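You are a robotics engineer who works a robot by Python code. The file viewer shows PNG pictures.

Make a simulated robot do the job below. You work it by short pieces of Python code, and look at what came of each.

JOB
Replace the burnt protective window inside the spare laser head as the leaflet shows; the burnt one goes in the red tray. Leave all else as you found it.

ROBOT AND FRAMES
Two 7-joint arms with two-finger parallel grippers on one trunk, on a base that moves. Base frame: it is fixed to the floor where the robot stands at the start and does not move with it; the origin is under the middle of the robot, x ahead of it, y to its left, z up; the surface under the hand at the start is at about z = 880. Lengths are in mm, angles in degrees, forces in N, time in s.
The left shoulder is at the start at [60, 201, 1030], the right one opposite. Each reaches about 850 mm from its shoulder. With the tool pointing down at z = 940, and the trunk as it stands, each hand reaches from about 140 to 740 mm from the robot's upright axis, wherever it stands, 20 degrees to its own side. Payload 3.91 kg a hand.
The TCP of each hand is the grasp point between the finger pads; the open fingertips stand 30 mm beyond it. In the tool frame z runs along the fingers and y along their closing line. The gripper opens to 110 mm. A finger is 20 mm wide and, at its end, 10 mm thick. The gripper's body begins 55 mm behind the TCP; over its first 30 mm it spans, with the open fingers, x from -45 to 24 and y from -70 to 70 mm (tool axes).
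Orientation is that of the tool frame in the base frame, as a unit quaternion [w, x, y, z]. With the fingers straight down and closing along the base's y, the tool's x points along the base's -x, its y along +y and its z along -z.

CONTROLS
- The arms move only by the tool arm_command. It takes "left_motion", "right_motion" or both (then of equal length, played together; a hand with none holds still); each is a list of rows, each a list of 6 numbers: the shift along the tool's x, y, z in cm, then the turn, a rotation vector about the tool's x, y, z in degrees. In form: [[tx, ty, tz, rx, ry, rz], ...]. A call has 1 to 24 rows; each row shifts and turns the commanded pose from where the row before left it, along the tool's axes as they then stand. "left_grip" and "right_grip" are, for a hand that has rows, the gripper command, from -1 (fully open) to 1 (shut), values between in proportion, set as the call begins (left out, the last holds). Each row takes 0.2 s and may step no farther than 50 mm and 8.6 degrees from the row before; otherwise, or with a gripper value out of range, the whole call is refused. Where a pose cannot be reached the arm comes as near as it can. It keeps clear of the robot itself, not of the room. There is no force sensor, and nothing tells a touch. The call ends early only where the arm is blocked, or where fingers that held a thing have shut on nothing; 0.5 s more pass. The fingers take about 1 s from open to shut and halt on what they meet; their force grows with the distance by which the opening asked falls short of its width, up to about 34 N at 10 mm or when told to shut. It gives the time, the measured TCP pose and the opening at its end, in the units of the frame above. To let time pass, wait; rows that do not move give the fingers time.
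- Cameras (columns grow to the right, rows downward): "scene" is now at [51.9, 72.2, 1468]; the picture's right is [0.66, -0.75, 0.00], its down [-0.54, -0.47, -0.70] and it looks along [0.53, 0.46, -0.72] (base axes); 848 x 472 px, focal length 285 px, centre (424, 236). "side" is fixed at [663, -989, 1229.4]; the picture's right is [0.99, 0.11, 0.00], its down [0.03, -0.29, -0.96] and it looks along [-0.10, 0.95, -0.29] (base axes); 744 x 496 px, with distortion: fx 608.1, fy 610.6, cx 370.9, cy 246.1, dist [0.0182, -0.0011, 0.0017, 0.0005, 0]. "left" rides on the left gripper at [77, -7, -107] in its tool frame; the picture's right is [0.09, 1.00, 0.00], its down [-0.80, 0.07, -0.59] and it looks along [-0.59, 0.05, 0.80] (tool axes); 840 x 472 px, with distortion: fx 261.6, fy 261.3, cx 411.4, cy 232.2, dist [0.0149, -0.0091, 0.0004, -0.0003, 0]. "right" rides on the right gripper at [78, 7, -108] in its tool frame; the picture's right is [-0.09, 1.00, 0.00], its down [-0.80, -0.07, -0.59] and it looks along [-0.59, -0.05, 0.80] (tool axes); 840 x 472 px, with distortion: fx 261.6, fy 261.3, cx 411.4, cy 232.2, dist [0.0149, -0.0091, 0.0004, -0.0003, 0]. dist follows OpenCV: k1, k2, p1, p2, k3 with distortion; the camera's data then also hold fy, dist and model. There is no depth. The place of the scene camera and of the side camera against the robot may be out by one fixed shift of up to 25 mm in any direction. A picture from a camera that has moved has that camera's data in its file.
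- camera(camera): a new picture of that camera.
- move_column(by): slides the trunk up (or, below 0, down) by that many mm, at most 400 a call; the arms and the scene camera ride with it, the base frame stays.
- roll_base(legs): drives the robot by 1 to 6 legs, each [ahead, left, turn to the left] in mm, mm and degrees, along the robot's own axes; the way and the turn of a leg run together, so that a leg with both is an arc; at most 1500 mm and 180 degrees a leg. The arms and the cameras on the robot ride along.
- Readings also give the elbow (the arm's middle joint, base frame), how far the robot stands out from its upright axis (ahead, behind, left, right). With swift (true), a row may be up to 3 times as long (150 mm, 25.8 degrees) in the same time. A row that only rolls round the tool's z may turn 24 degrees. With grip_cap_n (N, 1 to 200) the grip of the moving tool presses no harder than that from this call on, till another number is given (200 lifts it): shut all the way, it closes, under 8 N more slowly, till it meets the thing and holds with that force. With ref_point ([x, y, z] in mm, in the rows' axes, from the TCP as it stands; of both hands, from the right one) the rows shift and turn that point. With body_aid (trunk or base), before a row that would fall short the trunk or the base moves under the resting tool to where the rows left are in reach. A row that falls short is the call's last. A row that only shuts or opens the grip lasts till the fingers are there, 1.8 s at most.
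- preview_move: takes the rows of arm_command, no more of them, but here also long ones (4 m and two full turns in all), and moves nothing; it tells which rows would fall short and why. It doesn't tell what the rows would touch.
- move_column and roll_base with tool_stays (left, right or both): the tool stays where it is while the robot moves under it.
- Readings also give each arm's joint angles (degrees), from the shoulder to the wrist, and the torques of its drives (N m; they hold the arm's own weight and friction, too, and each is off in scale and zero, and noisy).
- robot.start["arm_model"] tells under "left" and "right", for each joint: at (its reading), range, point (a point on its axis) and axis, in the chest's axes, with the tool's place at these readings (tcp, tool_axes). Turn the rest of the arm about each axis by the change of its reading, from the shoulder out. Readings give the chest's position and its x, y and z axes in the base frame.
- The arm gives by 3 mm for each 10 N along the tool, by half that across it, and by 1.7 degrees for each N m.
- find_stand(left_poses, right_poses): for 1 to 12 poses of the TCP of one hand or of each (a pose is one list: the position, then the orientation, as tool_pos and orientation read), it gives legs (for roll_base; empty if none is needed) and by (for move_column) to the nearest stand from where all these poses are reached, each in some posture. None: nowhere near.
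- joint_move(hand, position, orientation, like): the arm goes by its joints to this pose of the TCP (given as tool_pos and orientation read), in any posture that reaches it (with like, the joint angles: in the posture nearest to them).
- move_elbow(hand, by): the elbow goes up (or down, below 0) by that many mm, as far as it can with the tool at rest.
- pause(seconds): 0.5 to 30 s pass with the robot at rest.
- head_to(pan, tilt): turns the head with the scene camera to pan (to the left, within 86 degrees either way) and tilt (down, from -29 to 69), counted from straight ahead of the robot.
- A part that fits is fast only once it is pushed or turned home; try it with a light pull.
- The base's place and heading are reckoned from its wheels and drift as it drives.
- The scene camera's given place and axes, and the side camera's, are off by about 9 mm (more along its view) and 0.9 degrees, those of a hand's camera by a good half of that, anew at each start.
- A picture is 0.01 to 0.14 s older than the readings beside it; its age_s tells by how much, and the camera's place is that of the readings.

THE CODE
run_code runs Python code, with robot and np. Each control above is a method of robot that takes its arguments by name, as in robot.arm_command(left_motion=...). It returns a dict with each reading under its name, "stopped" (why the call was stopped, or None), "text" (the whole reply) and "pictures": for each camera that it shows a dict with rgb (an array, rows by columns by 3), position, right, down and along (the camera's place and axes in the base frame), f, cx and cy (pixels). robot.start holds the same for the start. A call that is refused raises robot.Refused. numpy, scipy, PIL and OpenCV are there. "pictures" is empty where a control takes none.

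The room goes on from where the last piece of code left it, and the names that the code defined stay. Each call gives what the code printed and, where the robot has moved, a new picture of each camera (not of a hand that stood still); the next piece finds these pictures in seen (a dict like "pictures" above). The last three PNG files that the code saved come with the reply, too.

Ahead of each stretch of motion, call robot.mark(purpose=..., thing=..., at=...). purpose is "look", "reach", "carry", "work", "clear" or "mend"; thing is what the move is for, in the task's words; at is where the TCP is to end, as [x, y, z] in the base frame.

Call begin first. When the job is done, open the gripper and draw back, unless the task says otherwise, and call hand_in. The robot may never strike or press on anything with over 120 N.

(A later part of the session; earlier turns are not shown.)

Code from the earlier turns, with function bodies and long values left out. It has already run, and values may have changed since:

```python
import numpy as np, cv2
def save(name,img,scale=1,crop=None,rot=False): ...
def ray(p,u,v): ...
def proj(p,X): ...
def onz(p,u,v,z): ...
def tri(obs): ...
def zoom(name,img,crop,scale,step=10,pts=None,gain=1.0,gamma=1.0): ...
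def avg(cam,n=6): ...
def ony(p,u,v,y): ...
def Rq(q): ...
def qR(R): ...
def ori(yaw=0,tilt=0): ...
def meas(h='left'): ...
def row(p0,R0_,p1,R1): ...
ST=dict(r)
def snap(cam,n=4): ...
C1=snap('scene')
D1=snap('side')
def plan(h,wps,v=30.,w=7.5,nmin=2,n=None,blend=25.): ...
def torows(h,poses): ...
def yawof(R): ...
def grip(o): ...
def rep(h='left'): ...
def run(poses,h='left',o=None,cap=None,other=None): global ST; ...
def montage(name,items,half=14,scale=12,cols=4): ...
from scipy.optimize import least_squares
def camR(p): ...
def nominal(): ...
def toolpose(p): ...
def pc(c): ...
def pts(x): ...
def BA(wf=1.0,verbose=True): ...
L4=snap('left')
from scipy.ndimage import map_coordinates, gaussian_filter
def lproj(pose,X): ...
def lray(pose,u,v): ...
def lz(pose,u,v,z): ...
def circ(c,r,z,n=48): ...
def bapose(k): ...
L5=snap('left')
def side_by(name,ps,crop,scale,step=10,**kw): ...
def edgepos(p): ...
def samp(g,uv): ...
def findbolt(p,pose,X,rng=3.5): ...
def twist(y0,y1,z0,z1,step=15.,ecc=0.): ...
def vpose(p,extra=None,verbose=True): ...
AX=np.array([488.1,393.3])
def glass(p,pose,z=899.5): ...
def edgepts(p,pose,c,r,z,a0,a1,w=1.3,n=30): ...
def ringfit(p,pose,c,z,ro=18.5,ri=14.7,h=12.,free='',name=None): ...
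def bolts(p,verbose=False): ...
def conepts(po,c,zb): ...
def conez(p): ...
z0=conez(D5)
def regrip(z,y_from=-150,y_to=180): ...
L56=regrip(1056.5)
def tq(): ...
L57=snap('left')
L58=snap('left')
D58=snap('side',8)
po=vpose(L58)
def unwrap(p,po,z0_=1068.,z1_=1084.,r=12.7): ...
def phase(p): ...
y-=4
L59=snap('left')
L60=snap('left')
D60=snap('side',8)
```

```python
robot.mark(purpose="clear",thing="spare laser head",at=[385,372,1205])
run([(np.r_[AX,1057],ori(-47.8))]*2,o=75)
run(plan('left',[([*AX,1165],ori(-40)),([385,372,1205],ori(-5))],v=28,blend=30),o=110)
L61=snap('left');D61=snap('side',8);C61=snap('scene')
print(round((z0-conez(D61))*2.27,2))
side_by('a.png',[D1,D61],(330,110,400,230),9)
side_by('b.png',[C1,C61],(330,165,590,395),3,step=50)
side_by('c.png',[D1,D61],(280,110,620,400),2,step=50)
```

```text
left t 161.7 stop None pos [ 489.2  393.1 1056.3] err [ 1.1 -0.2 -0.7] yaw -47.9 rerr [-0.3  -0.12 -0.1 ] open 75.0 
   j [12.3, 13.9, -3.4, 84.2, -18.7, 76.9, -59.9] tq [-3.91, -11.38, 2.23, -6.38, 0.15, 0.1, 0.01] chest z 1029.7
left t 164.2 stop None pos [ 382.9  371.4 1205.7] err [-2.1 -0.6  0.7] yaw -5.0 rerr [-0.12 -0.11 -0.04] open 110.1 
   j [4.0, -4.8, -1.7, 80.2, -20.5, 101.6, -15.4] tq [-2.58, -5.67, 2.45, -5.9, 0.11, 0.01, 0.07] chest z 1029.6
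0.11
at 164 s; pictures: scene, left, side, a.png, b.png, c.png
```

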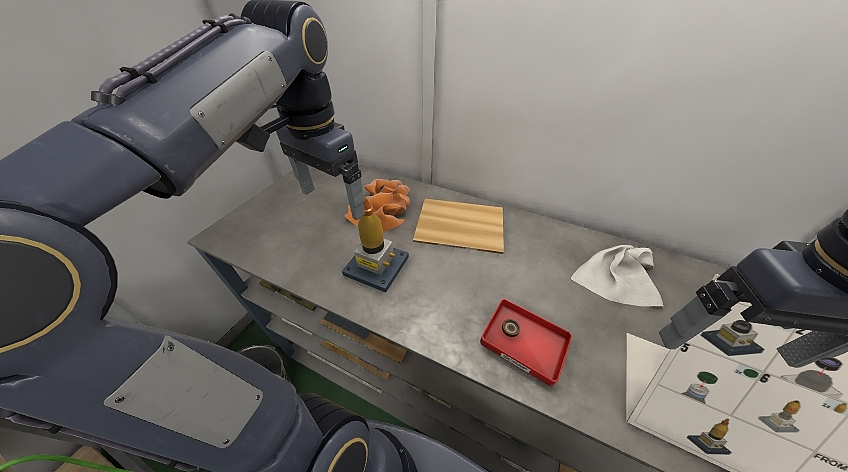

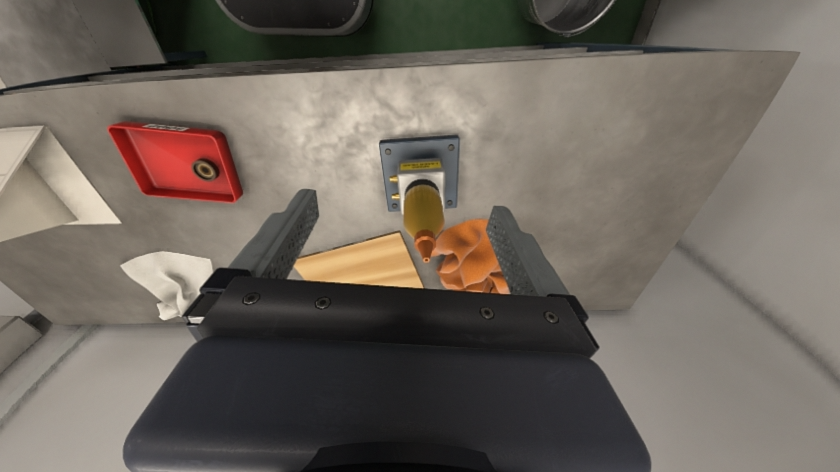

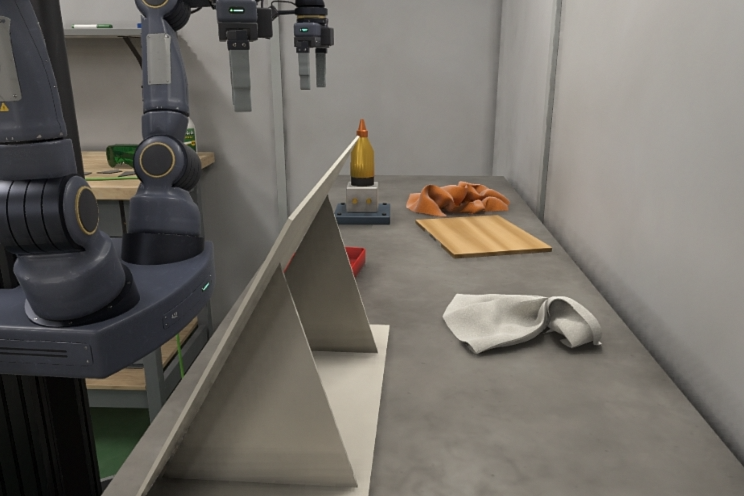

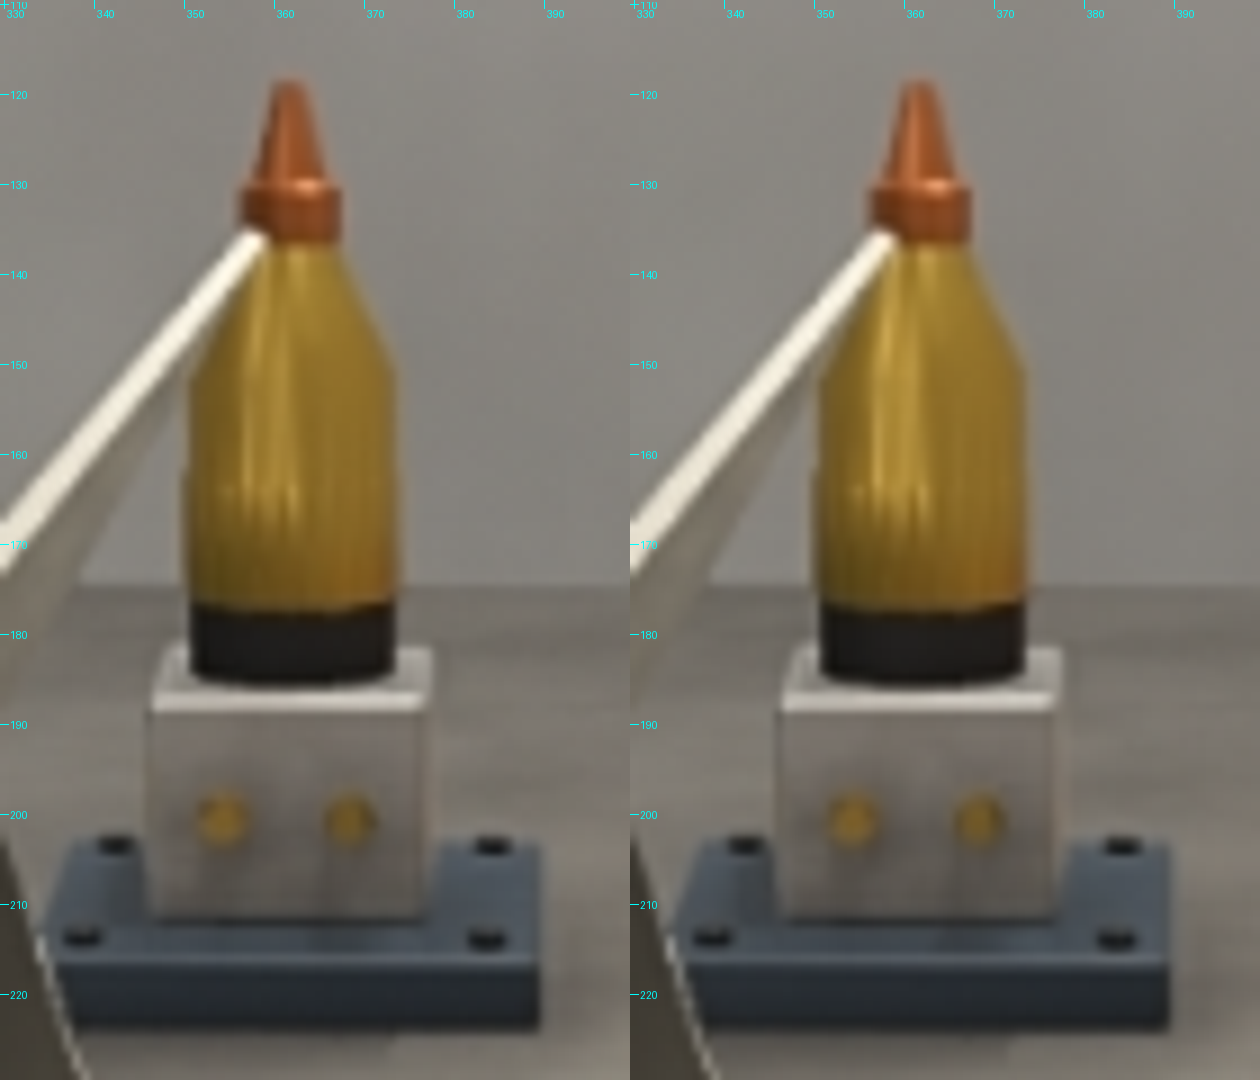

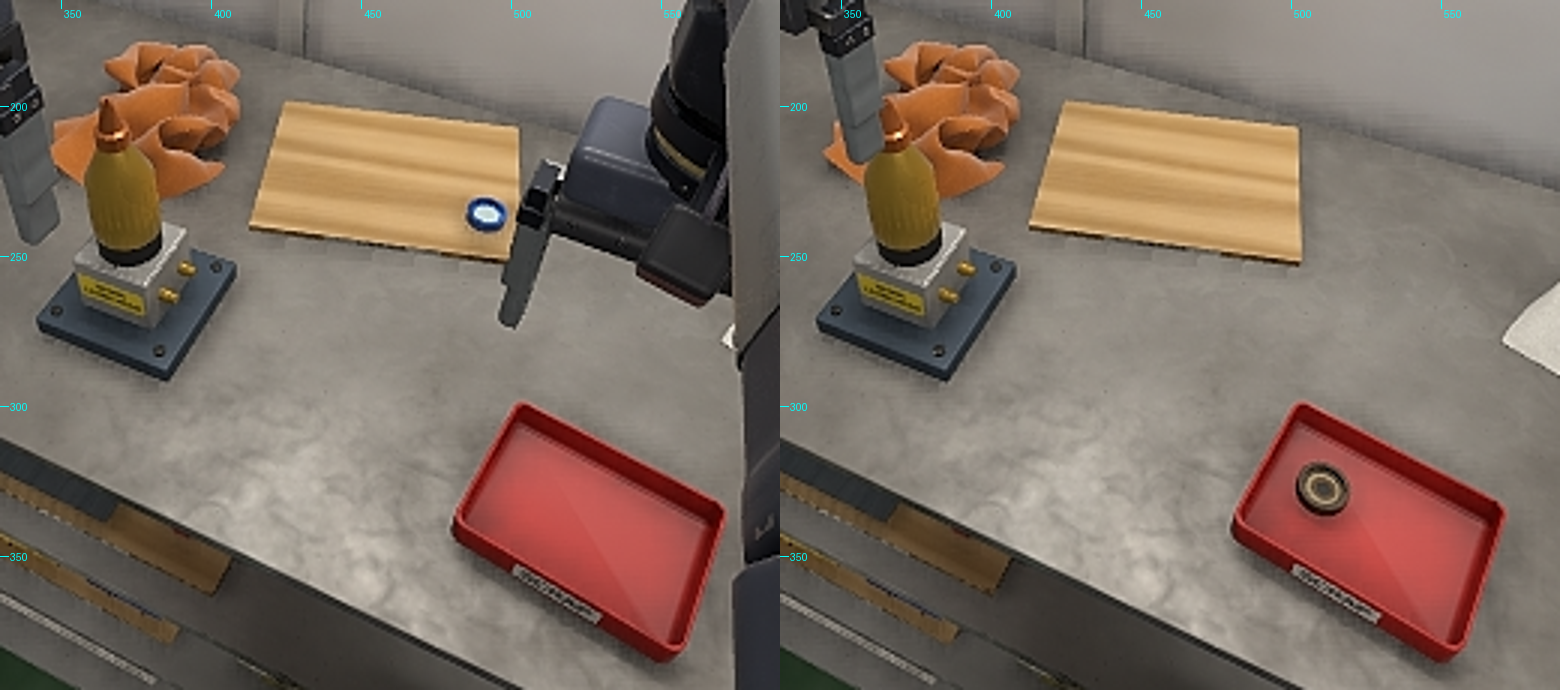

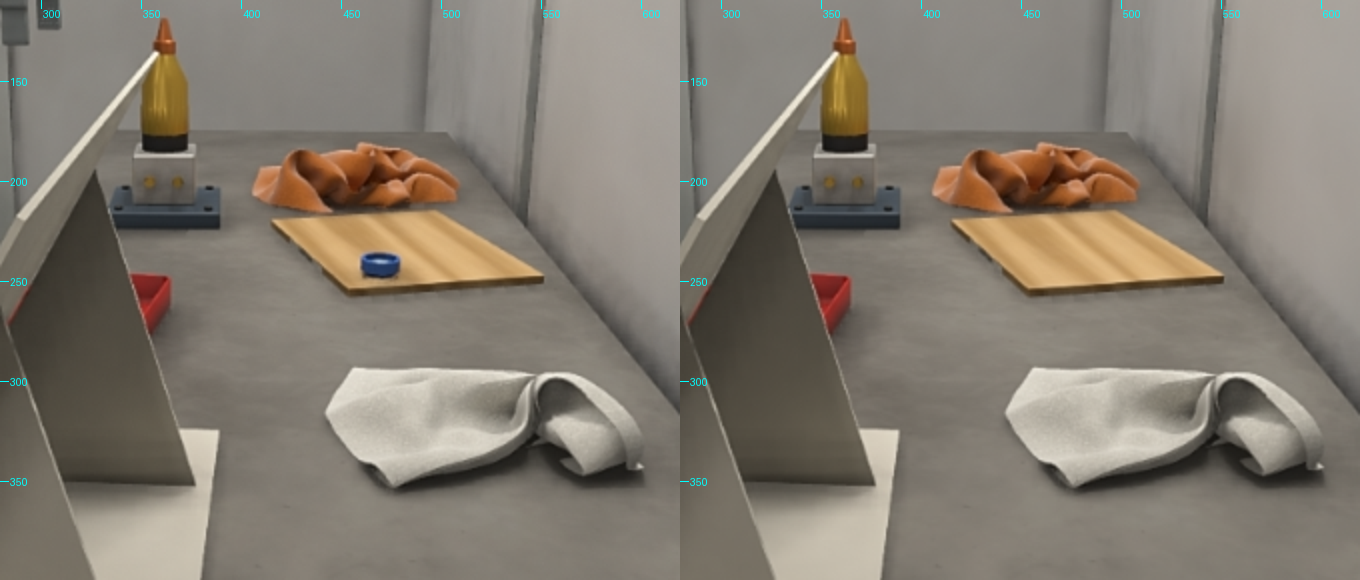

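Request:
hand_in()

```text
Handed in.
```

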